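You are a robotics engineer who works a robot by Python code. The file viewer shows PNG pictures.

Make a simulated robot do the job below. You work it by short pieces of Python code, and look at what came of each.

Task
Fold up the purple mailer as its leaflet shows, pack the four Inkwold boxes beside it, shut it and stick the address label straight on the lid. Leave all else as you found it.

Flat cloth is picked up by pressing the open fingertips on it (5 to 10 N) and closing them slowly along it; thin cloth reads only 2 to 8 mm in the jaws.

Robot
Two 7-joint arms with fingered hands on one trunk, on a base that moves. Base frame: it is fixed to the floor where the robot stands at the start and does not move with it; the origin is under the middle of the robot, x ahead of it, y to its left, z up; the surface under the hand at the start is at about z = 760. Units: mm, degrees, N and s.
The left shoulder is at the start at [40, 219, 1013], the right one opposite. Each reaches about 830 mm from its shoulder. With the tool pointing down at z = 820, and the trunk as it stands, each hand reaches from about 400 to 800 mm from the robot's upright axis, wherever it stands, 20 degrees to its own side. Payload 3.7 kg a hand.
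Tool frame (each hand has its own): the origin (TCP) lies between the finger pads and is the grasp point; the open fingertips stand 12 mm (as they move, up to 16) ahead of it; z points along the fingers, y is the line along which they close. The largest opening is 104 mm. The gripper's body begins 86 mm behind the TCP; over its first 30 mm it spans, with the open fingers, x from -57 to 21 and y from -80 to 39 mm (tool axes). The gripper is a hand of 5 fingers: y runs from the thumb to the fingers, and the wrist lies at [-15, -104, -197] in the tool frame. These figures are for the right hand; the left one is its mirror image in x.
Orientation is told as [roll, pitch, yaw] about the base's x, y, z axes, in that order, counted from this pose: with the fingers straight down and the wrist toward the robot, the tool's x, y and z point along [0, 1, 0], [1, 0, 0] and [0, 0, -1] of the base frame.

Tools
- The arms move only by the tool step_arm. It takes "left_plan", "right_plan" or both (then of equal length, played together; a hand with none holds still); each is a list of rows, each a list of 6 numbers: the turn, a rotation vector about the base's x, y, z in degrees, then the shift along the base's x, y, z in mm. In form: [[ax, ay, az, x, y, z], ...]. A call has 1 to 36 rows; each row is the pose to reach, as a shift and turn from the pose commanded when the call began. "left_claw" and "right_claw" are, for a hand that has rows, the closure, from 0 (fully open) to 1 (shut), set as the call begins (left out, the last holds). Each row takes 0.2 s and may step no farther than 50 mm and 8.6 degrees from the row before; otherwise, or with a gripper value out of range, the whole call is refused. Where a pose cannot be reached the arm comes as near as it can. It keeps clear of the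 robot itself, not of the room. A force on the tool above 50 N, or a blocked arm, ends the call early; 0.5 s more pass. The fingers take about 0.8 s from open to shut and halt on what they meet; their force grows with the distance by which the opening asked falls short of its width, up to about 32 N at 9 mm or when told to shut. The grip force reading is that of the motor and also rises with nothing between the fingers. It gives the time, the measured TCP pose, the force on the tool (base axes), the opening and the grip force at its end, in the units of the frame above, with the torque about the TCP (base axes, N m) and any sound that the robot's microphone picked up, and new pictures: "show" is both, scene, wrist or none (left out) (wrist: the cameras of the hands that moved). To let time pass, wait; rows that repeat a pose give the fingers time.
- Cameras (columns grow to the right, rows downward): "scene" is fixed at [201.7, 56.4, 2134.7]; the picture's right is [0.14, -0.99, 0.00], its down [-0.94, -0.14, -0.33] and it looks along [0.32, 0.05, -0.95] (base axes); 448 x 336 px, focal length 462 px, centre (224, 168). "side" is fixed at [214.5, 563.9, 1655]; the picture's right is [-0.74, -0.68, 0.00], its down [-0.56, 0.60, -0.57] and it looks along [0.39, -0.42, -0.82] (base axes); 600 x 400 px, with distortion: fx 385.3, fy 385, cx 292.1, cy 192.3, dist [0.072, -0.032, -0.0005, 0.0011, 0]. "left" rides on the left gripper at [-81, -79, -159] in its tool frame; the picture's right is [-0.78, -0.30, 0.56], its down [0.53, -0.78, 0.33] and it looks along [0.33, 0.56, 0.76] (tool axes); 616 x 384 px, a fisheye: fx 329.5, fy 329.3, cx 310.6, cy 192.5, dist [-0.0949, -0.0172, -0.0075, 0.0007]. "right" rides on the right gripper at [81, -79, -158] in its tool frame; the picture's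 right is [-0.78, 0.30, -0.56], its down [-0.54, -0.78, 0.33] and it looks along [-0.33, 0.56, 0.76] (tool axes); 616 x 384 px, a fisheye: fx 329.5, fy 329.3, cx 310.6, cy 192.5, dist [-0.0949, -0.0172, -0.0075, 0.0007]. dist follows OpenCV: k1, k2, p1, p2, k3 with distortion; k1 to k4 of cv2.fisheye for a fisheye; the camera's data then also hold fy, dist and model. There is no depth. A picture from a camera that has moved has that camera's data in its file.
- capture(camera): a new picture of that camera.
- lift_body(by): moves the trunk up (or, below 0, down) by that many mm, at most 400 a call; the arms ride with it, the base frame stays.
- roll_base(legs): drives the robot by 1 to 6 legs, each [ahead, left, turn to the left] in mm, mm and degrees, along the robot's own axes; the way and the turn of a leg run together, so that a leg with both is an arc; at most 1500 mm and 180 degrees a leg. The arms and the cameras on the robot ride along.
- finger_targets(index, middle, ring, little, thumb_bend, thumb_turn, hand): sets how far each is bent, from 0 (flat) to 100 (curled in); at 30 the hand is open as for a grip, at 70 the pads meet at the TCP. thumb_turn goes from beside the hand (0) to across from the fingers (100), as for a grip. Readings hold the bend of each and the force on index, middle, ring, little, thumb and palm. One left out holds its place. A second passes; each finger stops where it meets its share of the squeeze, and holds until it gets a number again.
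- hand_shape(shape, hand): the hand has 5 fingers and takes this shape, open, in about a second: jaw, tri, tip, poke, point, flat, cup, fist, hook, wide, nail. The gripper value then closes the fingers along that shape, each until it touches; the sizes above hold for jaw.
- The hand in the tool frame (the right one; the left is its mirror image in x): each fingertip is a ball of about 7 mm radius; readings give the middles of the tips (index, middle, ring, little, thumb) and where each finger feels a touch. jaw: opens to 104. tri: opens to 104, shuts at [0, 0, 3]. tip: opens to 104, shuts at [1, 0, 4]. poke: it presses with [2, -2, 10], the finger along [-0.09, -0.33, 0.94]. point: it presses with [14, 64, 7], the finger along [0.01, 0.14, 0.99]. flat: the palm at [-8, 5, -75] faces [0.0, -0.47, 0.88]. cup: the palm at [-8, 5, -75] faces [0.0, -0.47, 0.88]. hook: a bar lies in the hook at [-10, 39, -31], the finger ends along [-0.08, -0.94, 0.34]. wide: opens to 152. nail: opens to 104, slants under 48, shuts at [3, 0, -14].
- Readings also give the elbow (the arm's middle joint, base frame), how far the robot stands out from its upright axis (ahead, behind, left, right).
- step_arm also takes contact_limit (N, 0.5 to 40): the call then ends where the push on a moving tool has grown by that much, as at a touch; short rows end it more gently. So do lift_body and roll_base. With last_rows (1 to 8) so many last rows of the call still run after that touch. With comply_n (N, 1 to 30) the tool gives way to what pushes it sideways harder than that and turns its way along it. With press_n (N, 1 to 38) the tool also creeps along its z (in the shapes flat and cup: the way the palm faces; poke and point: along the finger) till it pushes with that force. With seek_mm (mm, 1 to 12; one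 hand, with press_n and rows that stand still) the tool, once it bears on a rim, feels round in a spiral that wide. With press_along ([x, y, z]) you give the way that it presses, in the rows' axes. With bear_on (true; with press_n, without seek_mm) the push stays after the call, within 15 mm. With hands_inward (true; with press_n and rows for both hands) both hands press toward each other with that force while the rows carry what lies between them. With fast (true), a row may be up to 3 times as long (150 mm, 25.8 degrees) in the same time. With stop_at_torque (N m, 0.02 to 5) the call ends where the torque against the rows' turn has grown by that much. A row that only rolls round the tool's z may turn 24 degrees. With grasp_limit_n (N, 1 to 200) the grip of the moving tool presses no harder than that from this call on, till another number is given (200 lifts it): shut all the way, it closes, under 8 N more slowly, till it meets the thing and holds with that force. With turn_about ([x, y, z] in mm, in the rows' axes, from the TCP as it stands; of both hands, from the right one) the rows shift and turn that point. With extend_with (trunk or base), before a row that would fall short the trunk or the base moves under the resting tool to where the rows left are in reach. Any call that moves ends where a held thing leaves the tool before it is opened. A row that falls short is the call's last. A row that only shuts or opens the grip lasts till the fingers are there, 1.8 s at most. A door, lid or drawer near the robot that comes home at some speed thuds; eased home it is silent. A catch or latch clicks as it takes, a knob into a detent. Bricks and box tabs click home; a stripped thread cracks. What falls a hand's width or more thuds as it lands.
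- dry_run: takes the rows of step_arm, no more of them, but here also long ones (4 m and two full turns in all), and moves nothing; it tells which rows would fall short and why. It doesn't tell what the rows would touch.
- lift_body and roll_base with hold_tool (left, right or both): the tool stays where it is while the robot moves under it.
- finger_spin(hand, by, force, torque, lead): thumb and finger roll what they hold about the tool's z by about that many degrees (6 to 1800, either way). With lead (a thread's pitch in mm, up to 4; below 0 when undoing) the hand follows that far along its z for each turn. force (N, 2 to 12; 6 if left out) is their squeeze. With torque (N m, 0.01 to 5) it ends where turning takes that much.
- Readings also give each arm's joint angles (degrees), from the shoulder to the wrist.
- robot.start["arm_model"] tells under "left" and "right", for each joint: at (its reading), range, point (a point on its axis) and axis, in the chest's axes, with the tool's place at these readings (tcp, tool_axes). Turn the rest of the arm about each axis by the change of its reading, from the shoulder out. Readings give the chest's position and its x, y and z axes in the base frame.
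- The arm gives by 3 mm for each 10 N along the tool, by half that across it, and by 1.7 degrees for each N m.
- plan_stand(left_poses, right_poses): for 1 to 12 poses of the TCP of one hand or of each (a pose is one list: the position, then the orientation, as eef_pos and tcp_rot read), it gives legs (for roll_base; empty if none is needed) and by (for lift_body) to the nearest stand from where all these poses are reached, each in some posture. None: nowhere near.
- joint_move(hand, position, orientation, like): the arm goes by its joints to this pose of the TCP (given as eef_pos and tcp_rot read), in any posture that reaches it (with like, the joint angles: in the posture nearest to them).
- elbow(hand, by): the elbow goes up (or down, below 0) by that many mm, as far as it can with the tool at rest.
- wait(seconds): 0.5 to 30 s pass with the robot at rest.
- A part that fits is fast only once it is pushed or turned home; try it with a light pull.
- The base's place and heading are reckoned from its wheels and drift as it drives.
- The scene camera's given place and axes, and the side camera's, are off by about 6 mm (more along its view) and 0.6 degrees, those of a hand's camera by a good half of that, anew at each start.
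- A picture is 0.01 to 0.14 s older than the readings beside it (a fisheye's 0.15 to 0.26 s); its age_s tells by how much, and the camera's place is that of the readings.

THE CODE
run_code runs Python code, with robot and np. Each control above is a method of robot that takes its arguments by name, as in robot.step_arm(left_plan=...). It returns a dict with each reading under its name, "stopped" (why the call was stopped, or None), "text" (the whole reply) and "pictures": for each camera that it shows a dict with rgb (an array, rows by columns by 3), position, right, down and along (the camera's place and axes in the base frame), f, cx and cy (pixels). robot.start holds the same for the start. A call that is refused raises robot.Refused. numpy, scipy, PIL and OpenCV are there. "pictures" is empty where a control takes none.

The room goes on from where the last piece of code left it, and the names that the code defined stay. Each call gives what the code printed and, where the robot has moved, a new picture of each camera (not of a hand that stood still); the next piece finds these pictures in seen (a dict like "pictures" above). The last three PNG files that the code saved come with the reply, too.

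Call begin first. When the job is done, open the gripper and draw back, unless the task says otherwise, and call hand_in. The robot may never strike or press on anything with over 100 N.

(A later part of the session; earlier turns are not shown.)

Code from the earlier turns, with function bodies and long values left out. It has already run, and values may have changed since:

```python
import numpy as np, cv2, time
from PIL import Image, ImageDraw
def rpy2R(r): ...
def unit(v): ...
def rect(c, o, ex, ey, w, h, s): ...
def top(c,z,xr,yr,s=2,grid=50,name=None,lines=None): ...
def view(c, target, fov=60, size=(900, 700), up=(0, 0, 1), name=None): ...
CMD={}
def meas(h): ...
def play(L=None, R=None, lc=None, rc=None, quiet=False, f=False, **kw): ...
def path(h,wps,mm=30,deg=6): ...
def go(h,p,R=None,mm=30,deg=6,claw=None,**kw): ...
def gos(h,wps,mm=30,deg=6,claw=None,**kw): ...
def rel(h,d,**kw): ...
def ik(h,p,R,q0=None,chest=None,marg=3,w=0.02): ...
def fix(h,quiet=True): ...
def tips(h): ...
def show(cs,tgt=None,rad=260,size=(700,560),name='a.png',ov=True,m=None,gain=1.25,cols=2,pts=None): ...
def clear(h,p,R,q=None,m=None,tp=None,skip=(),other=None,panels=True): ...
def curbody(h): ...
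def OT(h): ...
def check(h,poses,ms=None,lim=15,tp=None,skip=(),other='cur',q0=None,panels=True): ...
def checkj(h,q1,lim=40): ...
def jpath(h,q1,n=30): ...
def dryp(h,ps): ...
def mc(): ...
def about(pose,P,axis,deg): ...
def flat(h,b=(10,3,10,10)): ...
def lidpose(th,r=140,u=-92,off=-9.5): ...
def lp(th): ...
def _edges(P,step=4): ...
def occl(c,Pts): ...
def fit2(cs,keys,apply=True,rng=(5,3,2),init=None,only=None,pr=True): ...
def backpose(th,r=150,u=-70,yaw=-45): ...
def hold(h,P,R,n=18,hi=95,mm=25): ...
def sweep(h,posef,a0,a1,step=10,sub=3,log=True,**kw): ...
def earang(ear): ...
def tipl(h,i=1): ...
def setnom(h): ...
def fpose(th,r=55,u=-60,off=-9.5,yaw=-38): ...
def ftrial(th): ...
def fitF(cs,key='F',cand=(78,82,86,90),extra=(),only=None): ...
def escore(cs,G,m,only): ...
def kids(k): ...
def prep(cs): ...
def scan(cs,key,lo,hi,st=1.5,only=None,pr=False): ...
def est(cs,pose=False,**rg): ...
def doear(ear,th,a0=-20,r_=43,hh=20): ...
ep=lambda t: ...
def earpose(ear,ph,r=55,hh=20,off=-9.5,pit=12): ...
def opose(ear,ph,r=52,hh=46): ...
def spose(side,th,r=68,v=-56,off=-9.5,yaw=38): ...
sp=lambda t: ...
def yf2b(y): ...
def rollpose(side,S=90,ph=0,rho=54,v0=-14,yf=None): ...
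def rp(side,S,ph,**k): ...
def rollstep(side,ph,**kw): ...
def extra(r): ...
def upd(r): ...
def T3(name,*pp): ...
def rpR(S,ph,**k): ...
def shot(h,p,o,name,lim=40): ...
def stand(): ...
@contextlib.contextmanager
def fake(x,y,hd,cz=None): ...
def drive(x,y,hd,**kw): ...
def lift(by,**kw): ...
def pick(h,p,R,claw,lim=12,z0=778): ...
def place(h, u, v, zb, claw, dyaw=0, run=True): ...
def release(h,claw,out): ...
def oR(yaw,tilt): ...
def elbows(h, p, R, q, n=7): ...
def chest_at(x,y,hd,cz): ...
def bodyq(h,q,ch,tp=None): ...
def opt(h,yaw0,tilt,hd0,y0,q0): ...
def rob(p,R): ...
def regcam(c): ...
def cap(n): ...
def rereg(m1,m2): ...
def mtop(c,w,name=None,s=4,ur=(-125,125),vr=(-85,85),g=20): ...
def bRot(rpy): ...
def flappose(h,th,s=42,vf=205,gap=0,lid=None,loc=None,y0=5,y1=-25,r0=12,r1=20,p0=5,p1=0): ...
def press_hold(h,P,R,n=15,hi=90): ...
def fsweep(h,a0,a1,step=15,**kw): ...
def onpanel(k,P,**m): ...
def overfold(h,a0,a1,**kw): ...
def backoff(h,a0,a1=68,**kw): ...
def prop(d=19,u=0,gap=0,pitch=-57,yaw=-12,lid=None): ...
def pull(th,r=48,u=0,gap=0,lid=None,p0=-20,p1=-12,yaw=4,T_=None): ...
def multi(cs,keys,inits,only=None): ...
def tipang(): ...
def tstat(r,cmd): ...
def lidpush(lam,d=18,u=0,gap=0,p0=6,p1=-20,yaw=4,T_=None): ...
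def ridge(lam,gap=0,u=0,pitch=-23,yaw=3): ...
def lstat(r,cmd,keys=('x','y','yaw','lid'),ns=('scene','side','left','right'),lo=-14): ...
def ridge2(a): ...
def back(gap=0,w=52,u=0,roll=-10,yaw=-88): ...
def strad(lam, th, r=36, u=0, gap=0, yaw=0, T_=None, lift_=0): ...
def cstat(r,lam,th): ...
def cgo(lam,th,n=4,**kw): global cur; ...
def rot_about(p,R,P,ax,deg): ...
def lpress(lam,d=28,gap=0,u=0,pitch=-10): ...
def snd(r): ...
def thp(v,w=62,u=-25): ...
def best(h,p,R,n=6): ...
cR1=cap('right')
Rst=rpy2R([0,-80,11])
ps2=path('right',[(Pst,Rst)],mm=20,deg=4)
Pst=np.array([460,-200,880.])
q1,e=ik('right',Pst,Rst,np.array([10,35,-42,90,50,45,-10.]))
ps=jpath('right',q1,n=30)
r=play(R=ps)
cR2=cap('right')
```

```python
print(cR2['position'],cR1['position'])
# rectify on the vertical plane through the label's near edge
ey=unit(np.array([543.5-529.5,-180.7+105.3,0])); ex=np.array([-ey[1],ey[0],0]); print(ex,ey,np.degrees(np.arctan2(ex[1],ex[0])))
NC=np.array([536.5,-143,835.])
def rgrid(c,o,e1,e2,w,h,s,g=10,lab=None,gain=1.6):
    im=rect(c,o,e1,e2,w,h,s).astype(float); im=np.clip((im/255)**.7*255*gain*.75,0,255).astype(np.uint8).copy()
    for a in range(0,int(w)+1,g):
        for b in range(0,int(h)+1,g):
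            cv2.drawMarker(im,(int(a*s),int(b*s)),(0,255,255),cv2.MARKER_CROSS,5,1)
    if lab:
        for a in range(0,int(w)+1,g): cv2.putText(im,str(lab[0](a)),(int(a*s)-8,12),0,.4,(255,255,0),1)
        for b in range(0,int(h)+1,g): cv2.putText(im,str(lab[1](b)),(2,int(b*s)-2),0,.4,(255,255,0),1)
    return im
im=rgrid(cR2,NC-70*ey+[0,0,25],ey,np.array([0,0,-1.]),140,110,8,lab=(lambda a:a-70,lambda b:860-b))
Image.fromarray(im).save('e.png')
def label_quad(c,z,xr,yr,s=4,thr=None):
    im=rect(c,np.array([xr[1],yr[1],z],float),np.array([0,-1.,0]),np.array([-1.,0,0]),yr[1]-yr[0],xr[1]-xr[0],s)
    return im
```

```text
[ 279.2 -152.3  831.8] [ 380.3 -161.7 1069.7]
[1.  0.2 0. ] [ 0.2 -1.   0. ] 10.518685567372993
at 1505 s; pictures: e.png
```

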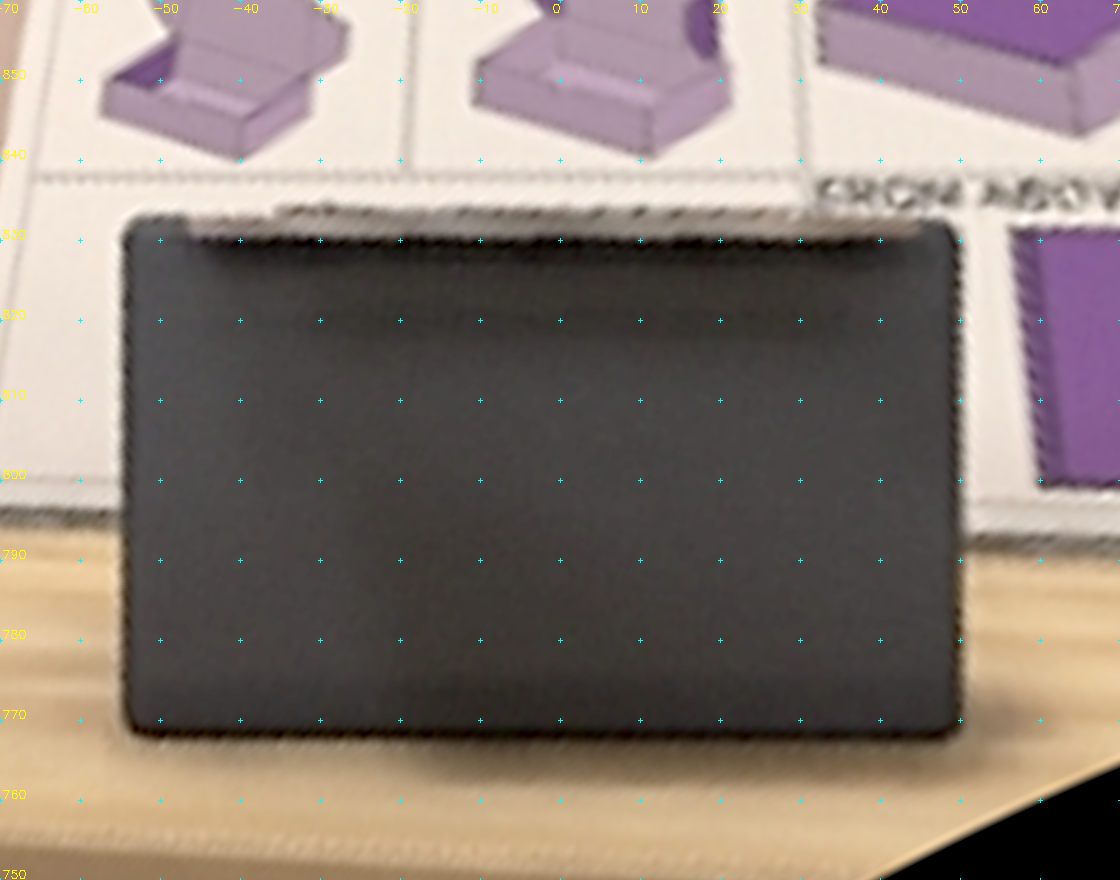

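```python
robot.hand_shape(shape='tri',hand='right'); r=upd(robot.hand_shape(shape='tri',hand='right')); print(r['right_fingertips'],r['right_bend'])
for c in (0.6,0.8,1.0):
    r=play(R=[CMD['right']]*5,rc=c,quiet=True,grasp_limit_n=10); print(c,r['right_gripper_width'],r['right_fingertips'],r['right_bend'],r['right_finger forces'])
cR3=cap('right'); cS=cap('side')
p,R=meas('right')
view(cR3,p+R@[0,0,-20],fov=50,size=(900,700),name='v1.png'); view(cS,p+R@[0,0,-40],fov=14,size=(900,700),name='v2.png');
r=play(R=[CMD['right']]*5,rc=0.7,quiet=True); print(r['right_gripper_width'],r['right_fingertips'])
```

```text
[[8.2, 55.0, 4.3], [-9.3, 58.7, 4.0], [-24.9, -7.4, -55.3], [-36.0, -8.2, -61.2], [-0.3, -58.8, 2.3]] [31.0, 30.0, 95.0, 96.0, 33.0, 97.0]
0.6 41.8 [[9.0, 27.8, 4.3], [-8.6, 28.3, 4.4], [-24.8, -6.8, -55.5], [-36.0, -8.2, -61.2], [0.4, -28.9, 2.8]] [54.0, 54.0, 95.0, 96.0, 54.0, 100.0] [0.0, 0.0, 0.0, 0.1, 0.0, 0.0]
0.8 20.6 [[8.6, 16.6, 4.1], [-8.9, 17.6, 4.0], [-24.4, -7.4, -54.9], [-36.5, -8.7, -61.4], [-0.1, -18.5, 3.3]] [62.0, 62.0, 95.0, 96.0, 63.0, 100.0] [0.1, 0.0, 0.0, 0.1, 0.0, 0.1]
1.0 0.0 [[8.5, 4.0, 4.1], [-8.0, 2.2, 4.4], [-23.7, -7.0, -64.1], [-36.3, -7.1, -68.3], [0.5, -3.4, 2.1]] [71.0, 71.0, 100.0, 100.0, 70.0, 100.0] [0.0, 0.0, 0.0, 0.0, 0.0, 0.0]
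30.4 [[8.3, 22.2, 4.5], [-8.5, 21.4, 4.1], [-25.2, -6.9, -55.0], [-36.9, -8.3, -61.8], [-0.2, -22.8, 2.7]]
at 1516 s; pictures: scene, right, side, v1.png, v2.png
```

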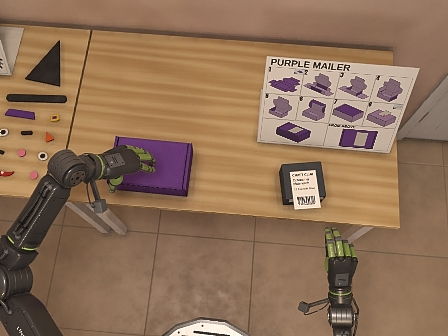

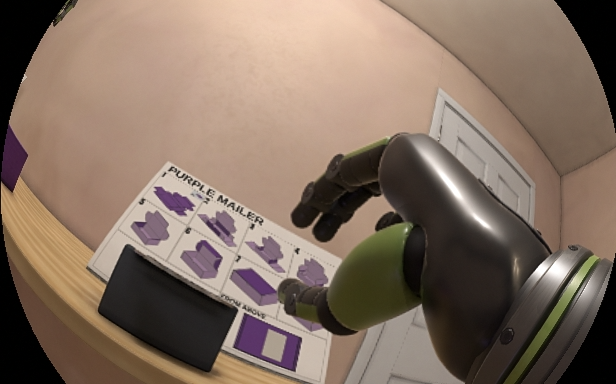

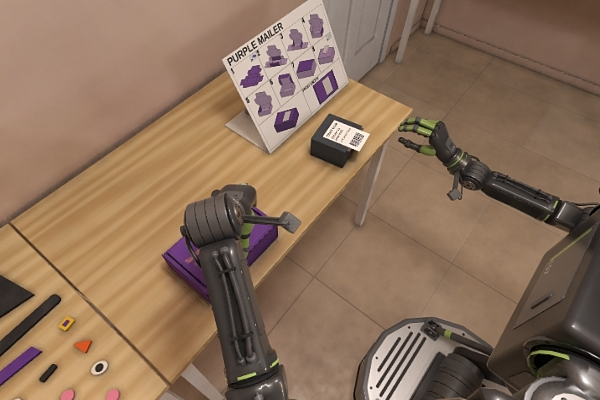

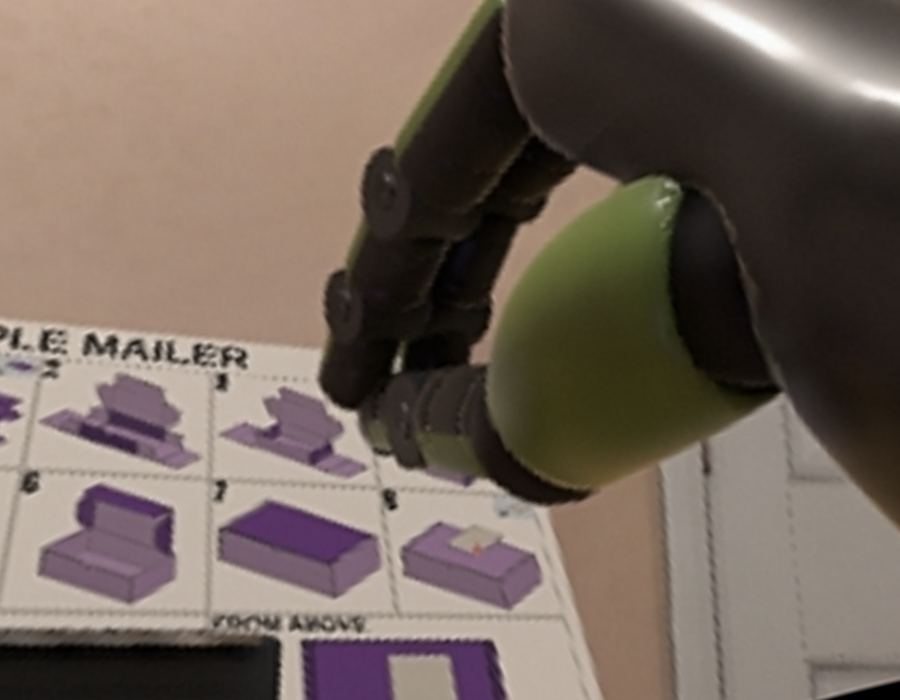

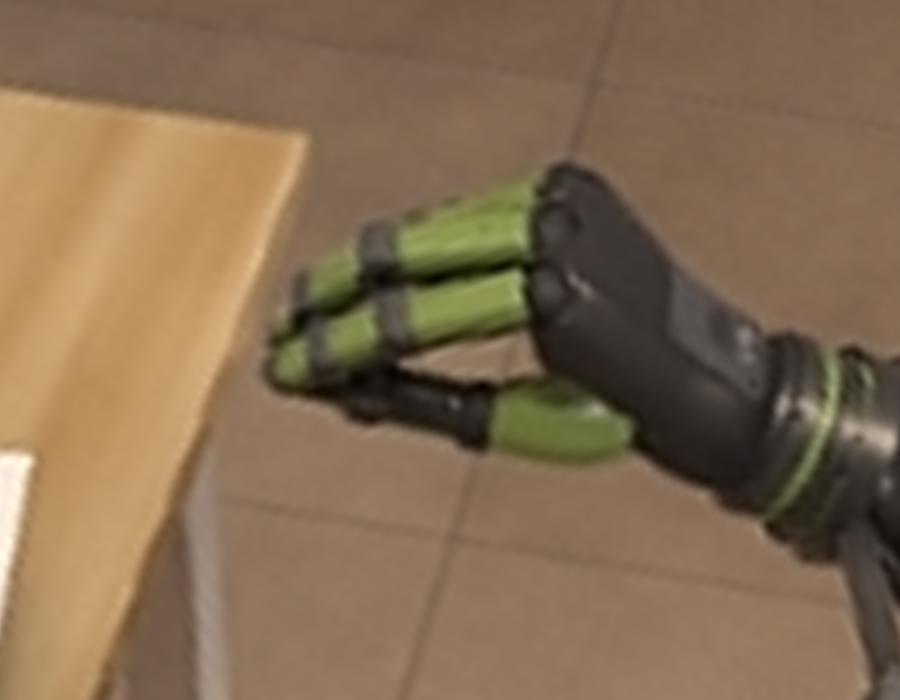

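```python
Rg=rpy2R([0,-92,10.5]); NC=np.array([536.5,-143,834.5])+1.2*ey
def gp(d,dz=0): return NC+d*ex+[0,0,dz],Rg
ps=path('right',[(gp(-70,15)[0],Rg),gp(-30)],mm=12,deg=3)
check('right',ps+[gp(8.5)],lim=25)
r=play(R=ps); print(r['right_joint angles'])
r=fix('right'); print(meas('right')[0]-gp(-30)[0])
cR4=cap('right'); cS=cap('side'); cT=cap('scene')
show([cR4,cS,cT,cap('left')],tgt=NC,rad=90,name='a.png',ov=False)
```

```text
right n=10 ikerr 0 (40, 'J2', 9) [ 11.  17. -10.  68.  11.  53.   9.] disp:-5(tip4@9)
t=1518.8 stop=None
  R p=[ 508.2 -150.1  835. ] rpy=[ 179.7  -88.2 -169.2] F=[-0.3  0.   0.2] w=30.4 g=0.0
  >> right joints allow a turn about the tool's z of: [70.0, -130.0]
[3.3, 18.5, -8.4, 76.2, 12.0, 51.8, 9.1]
[-0.2 -0.6  1.1]
at 1519 s; pictures: scene, right, side, a.png
```

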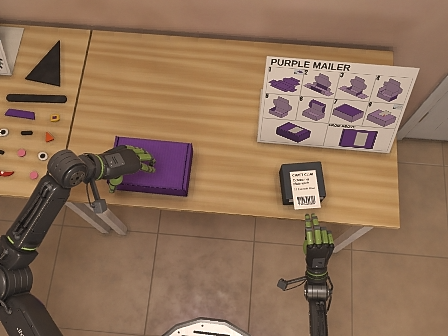

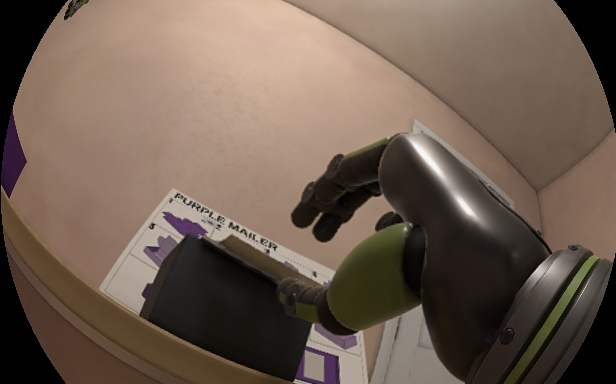

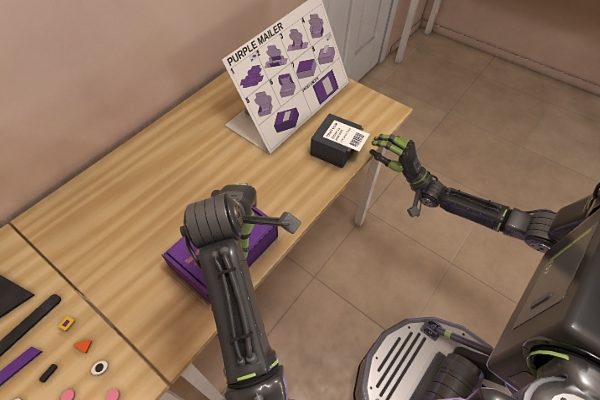

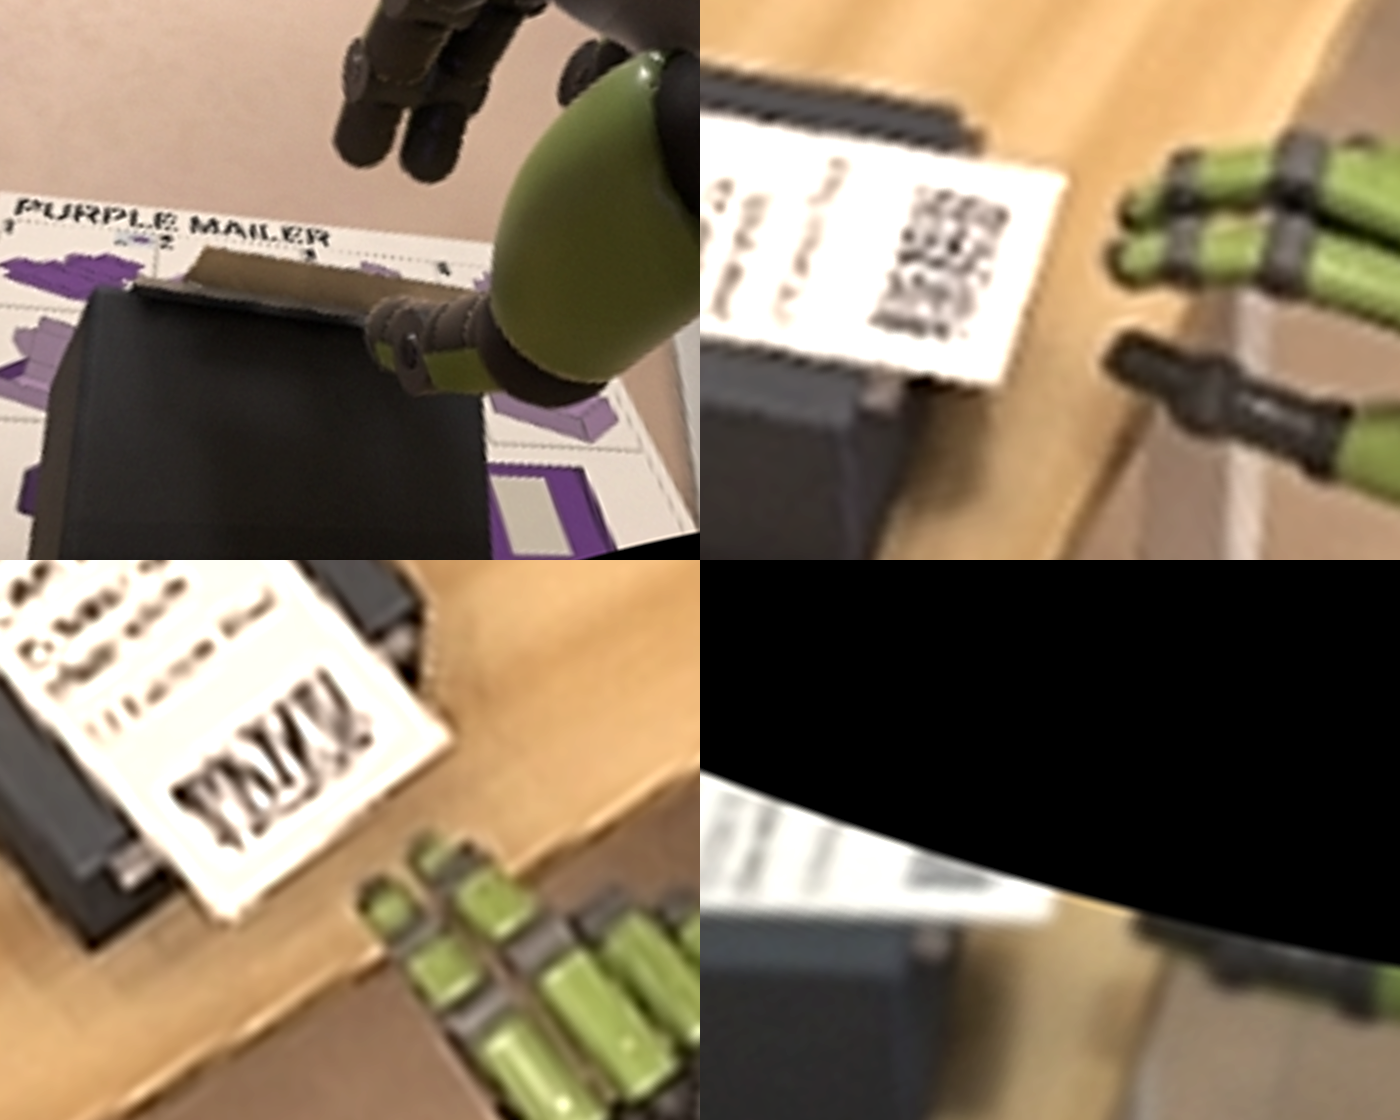

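```python
def topgrid(c,z,o,e1,e2,ar,br,s=8,g=10,gain=1.6):
    # a along e1 (image right), b along e2 (image up)
    o=np.array([o[0],o[1],z])
    return rgrid(c,o+ar[0]*e1+br[1]*e2,e1,-e2,ar[1]-ar[0],br[1]-br[0],s,g,lab=(lambda a:a+ar[0],lambda b:br[1]-b),gain=gain)
a=topgrid(cR4,834.3,NC,ey,ex,(-60,60),(-20,50),s=8); b=topgrid(cR1,834.3,NC,ey,ex,(-60,60),(-20,50),s=8,gain=1.2)
Image.fromarray(np.vstack([a,b])).save('e.png')
```

```text
at 1519 s; pictures: e.png
```

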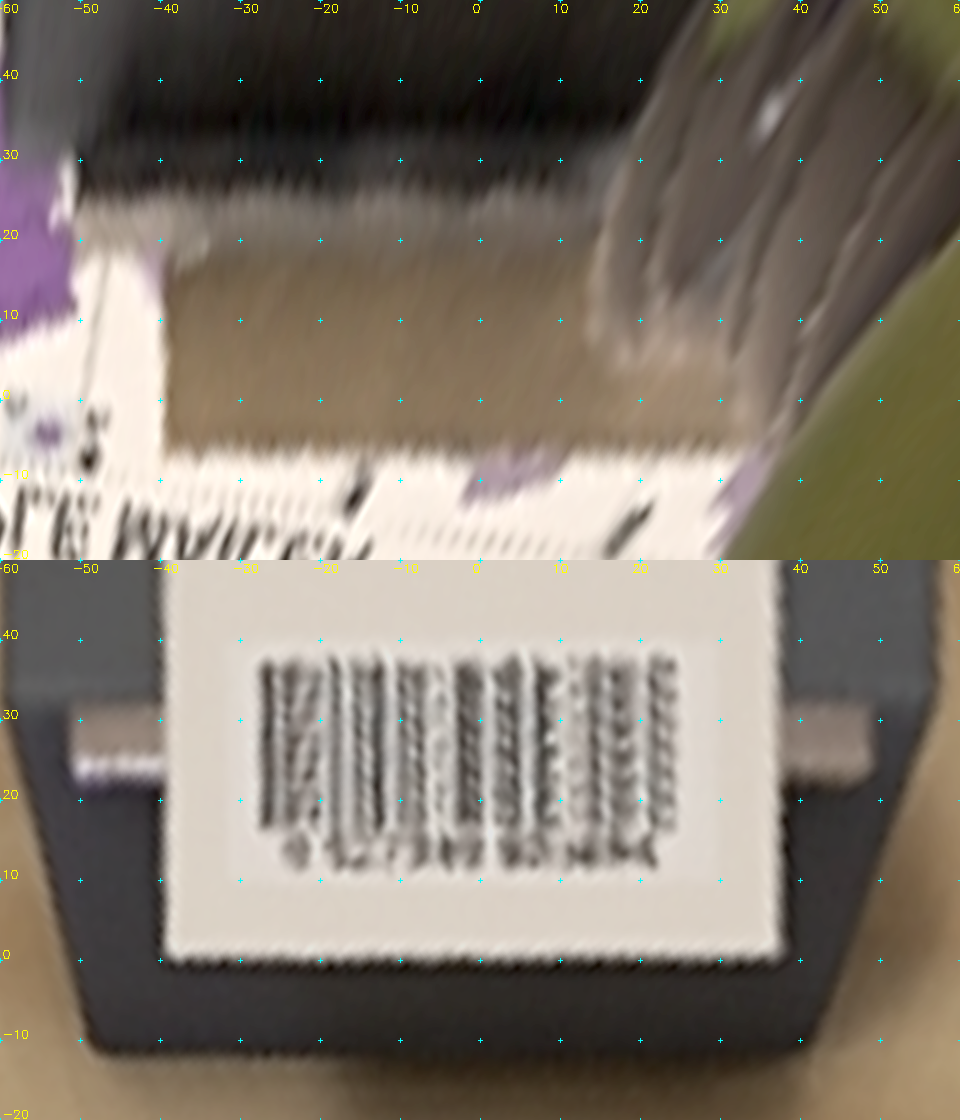

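```python
NC=np.array([536.5,-143,835.0])
r=go('right',*gp(7),mm=4,contact_limit=3,quiet=True); print(r['stopped'],r['right_finger forces'])
r=play(R=[CMD['right']]*4,rc=0.88,quiet=True); print(r['right_gripper_width'],r['right_fingertips'],r['right_finger forces'],meas('right')[0]-gp(7)[0])
cR5=cap('right'); cS=cap('side'); cT=cap('scene')
show([cR5,cS,cT,cap('left')],tgt=NC+10*ex,rad=70,name='a.png',ov=False,pts=list(tips('right')[[0,1,4]]))
a=topgrid(cR5,835,NC,ey,ex,(-60,60),(-20,50),s=8);Image.fromarray(a).save('e.png')
```

```text
None [0.0, 0.0, 0.1, 0.0, 0.1, 0.0]
10.9 [[9.5, 12.6, 4.1], [-8.9, 12.8, 3.7], [-25.2, -6.9, -55.0], [-36.2, -8.0, -62.2], [0.3, -13.6, 3.0]] [0.0, 0.0, 0.0, 0.1, 0.1, 0.0] [-0.7 -0.5 -0.7]
at 1523 s; pictures: scene, right, side, a.png, e.png
```

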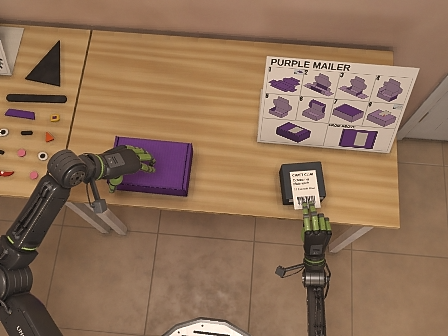

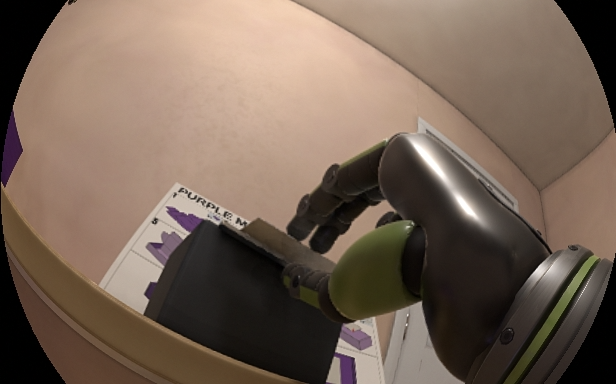

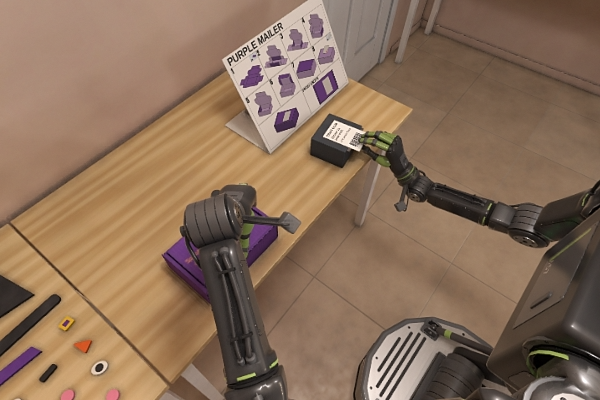

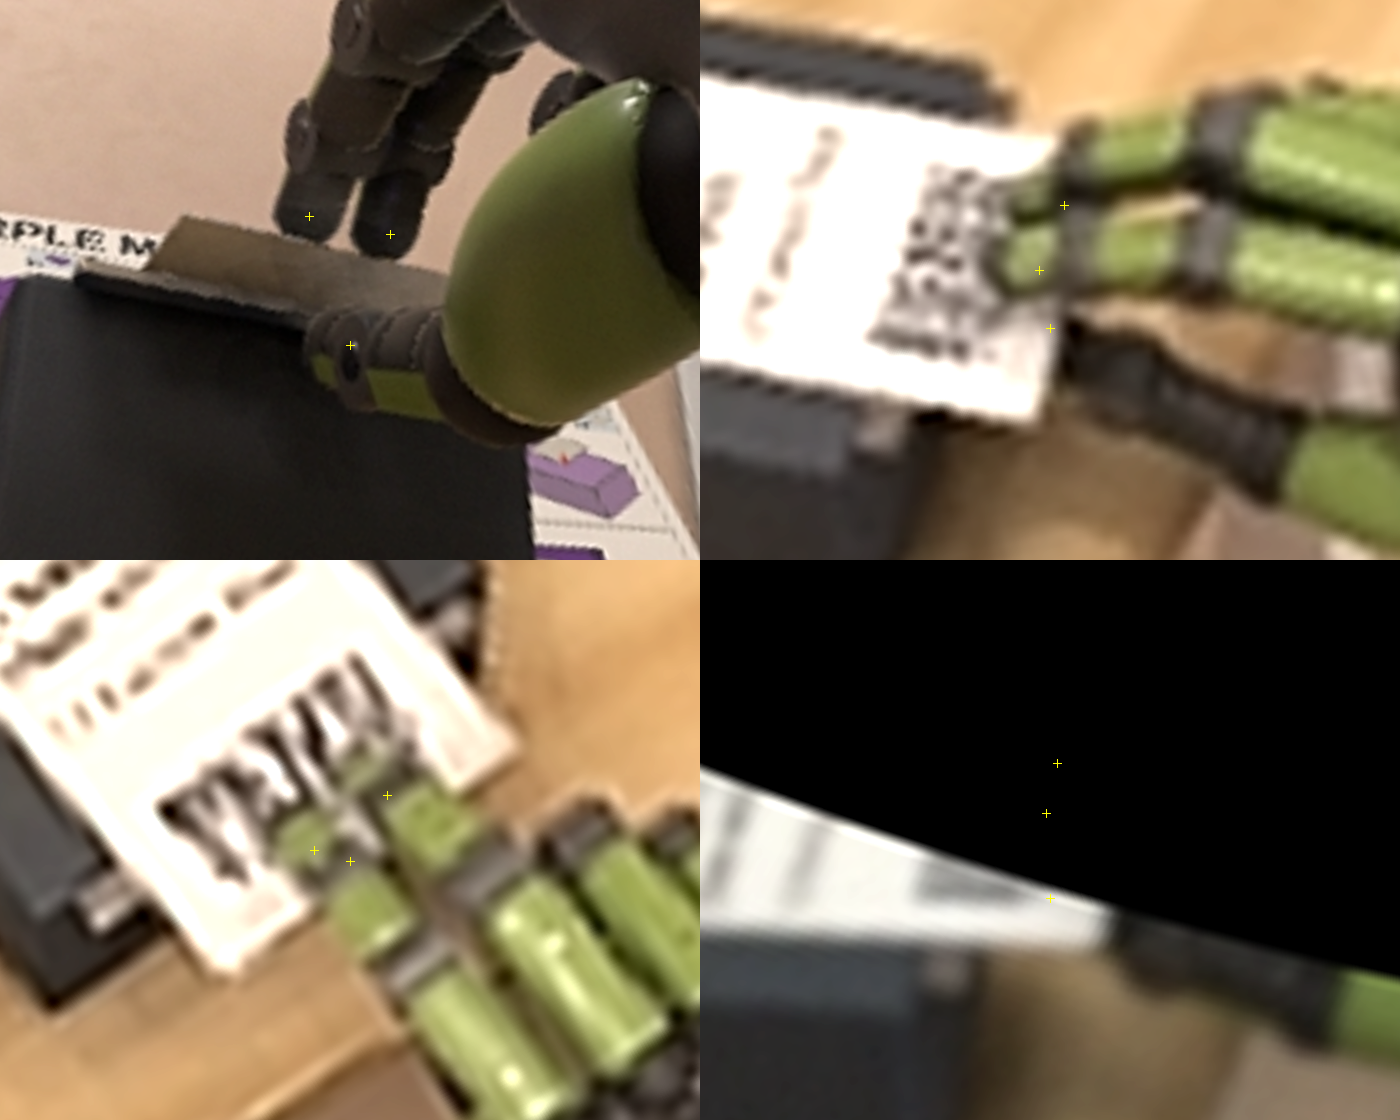

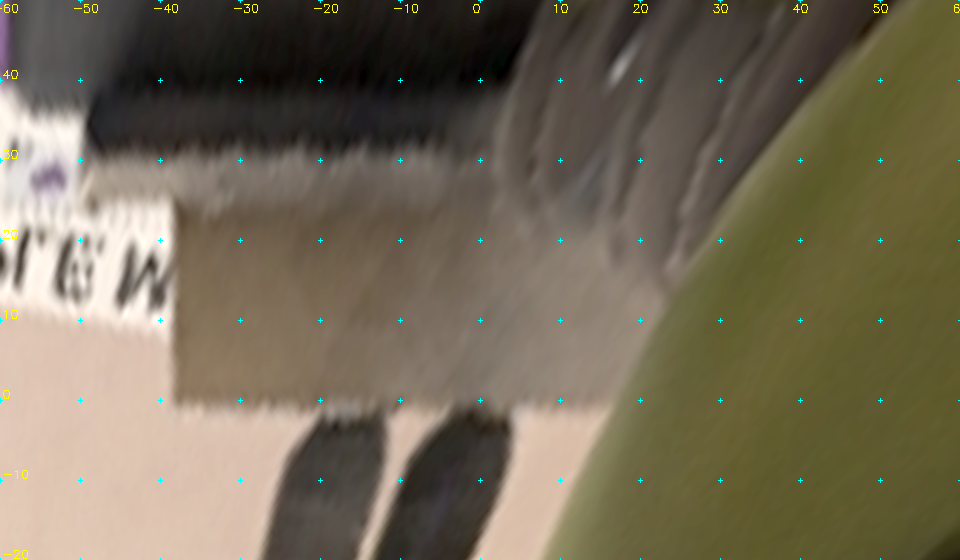

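```python
r=play(R=[gp(8.5,1.0)]*2,quiet=True)
r=play(R=[CMD['right']]*6,rc=1.0,quiet=True,grasp_limit_n=10); print(r['stopped'],r['right_gripper_width'],r['right_grasp_force'],r['right_fingertips'],r['right_finger forces'],r['right_touch'],r['right_contact_force'],meas('right')[0]-gp(8.5)[0],snd(r))
cR5=cap('right'); cS=cap('side'); cT=cap('scene')
show([cR5,cS,cT,cap('left')],tgt=NC+40*ex,rad=90,name='a.png',ov=False,gain=1.0)
```

```text
None 0.0 10.3 [[7.3, 5.7, 3.4], [-8.2, 6.6, 2.6], [-24.1, -6.5, -64.4], [-36.1, -7.1, -68.6], [-0.1, -6.1, 2.9]] [4.4, 3.8, 0.0, 0.1, 7.8, 0.0] [[7.6, 1.2, 3.2], [-8.2, 1.2, 2.7], None, None, [-0.2, 0.1, 3.3]] [0.6, -0.2, 0.0] [-1.1 -0.2 -0.4] []
at 1526 s; pictures: scene, right, side, a.png
```

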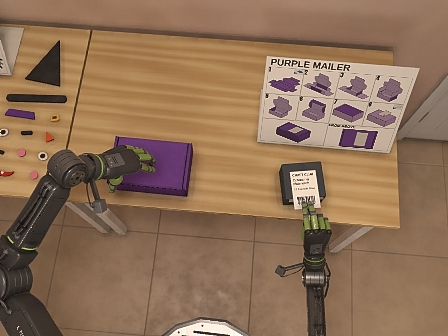

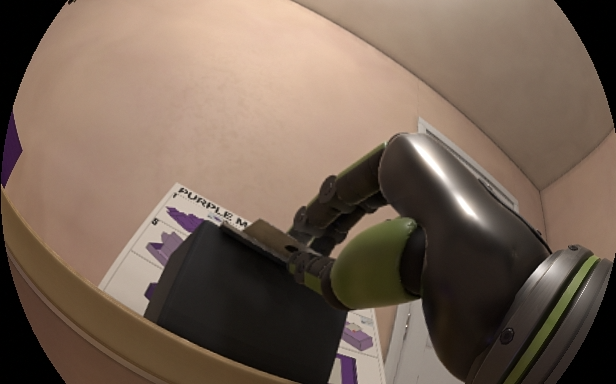

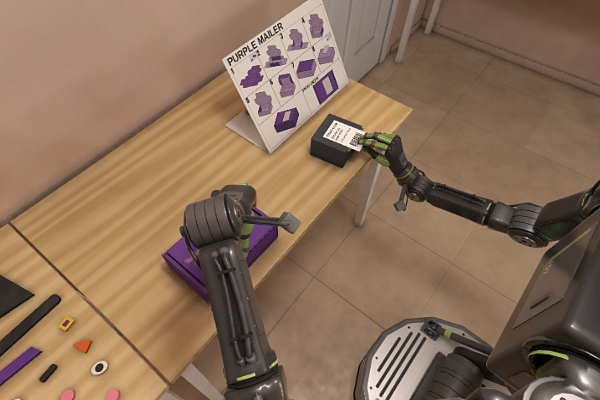

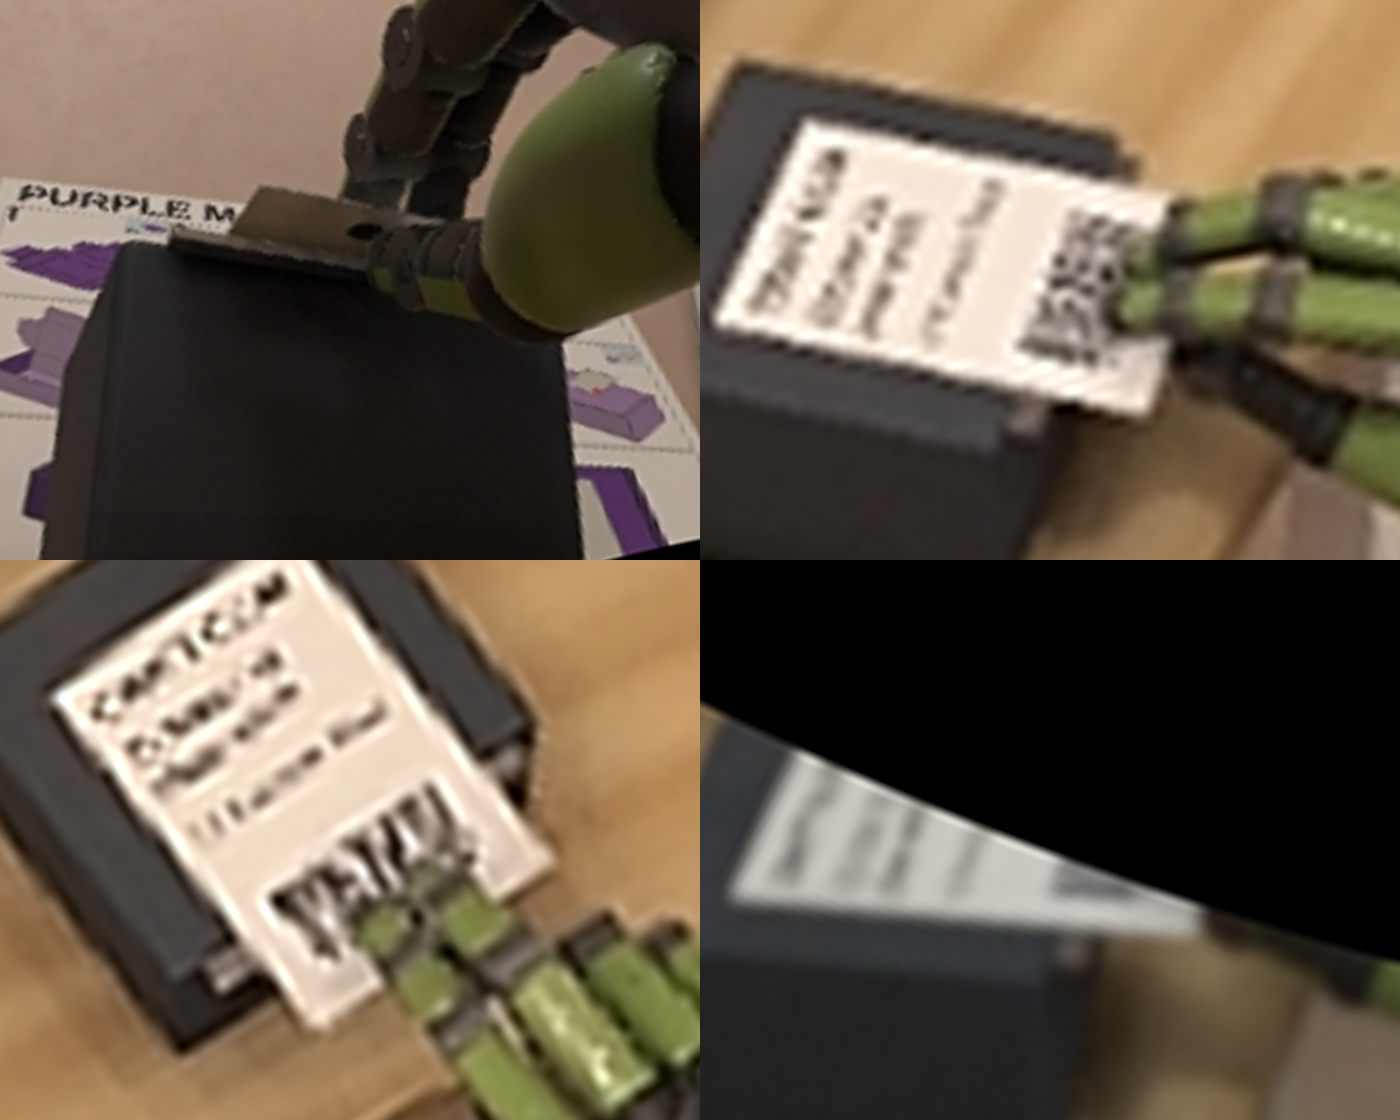

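```python
for k in range(4):
    p,R=CMD['right']; d=-2*ex+[0,0,.8]
    r=play(R=[(p+d/2,R),(p+d,R),(p+d,R),(p+d,R)],quiet=True,contact_limit=8)
    print(k,r['stopped'],r['right_finger forces'],r['right_contact_force'],r['right_wrist_torque'],np.round(r['right_fingertips'])[[0,1,4]].tolist(),snd(r))
    if r['stopped'] or np.linalg.norm(r['right_contact_force'])>5: break
cR5=cap('right'); cS=cap('side'); cT=cap('scene')
show([cR5,cS,cT,cap('left')],tgt=NC+40*ex,rad=90,name='a.png',ov=False,gain=1.0)
```

```text
0 None [4.2, 3.6, 0.0, 0.0, 7.2, 0.1] [4.4, 1.0, -0.2] [0.02, -0.02, 0.03] [[7.0, 6.0, 3.0], [-8.0, 7.0, 3.0], [-0.0, -6.0, 3.0]] []
1 None [4.0, 3.9, 0.1, 0.0, 8.0, 0.0] [-0.1, 0.5, -0.6] [-0.03, 0.04, -0.02] [[10.0, 5.0, 4.0], [-8.0, 7.0, 3.0], [-0.0, -6.0, 3.0]] []
2 None [4.1, 4.0, 0.0, 0.1, 8.0, 0.0] [0.6, 0.5, -0.3] [-0.02, -0.02, 0.01] [[10.0, 5.0, 4.0], [-8.0, 7.0, 3.0], [-0.0, -6.0, 3.0]] []
3 None [4.0, 4.1, 0.0, 0.0, 8.0, 0.0] [-0.1, 0.3, -0.6] [-0.03, 0.0, 0.02] [[10.0, 5.0, 4.0], [-8.0, 7.0, 3.0], [-0.0, -6.0, 3.0]] []
at 1530 s; pictures: scene, right, side, a.png
```

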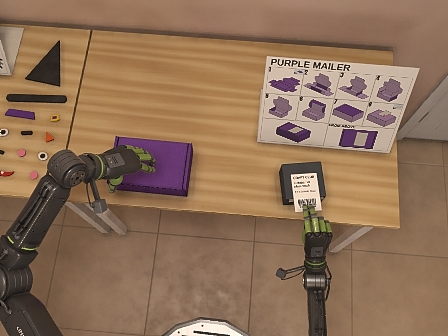

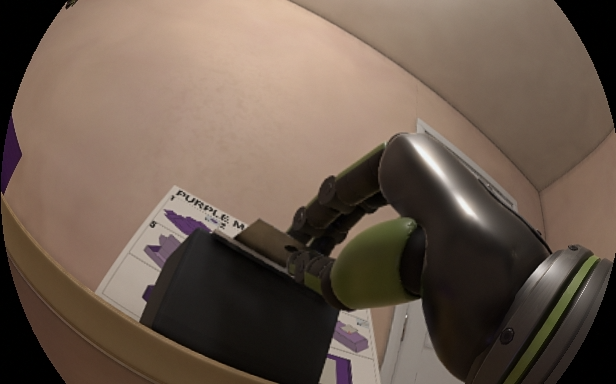

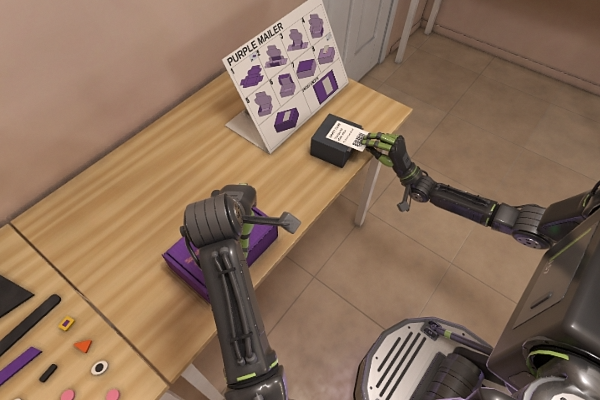

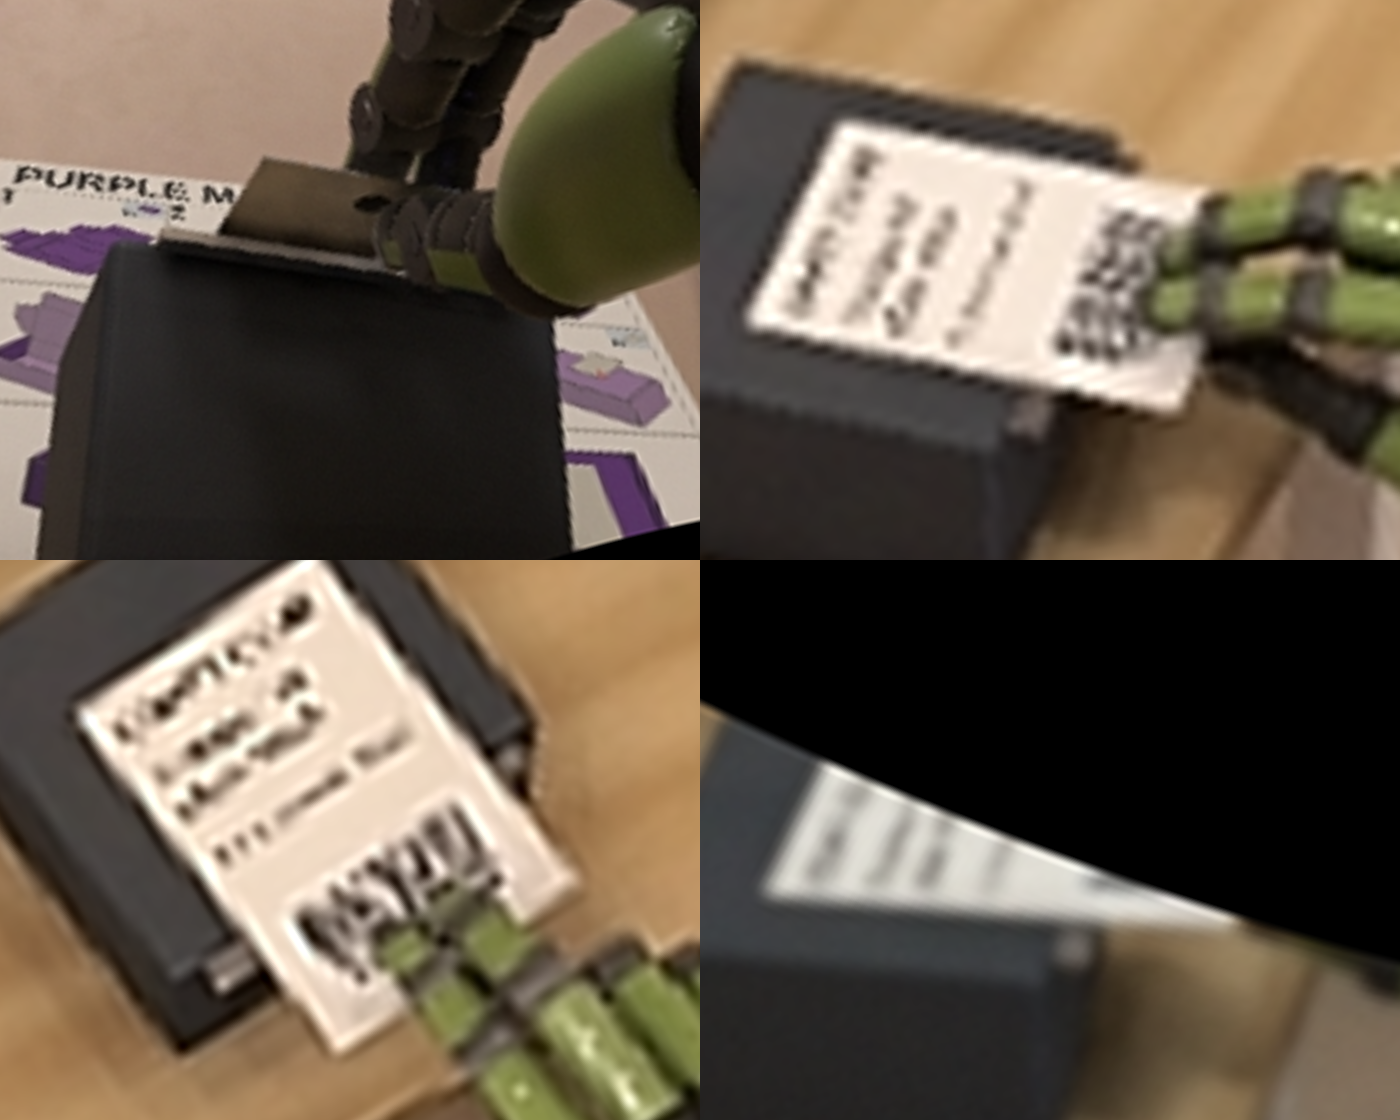

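```python
p,R=CMD['right']
r=gos('right',[(p-5*ex+[0,0,15],R),(p-15*ex+[0,0,45],R)],mm=4,quiet=True)
print(r['stopped'],r['right_finger forces'],r['right_contact_force'],r['right_fingertips'],r['right_touch'])
r=upd(robot.wait(seconds=1.0))
cR5=cap('right'); cS=cap('side'); cT=cap('scene'); cL=cap('left')
p,R=meas('right')
show([cR5,cS,cT,cL],tgt=p+40*ex,rad=100,name='a.png',ov=False,gain=1.0)
```

```text
None [4.0, 4.3, 0.0, 0.0, 8.2, 0.0] [0.7, -0.3, 0.2] [[9.1, 6.2, 3.2], [-8.2, 6.6, 2.6], [-25.6, -5.4, -65.6], [-37.2, -6.1, -70.0], [0.1, -4.5, 1.1]] [[8.6, 1.0, 3.5], [-7.4, 1.0, 2.7], None, None, [-0.4, 0.3, 3.3]]
at 1534 s; pictures: scene, right, side, a.png
```

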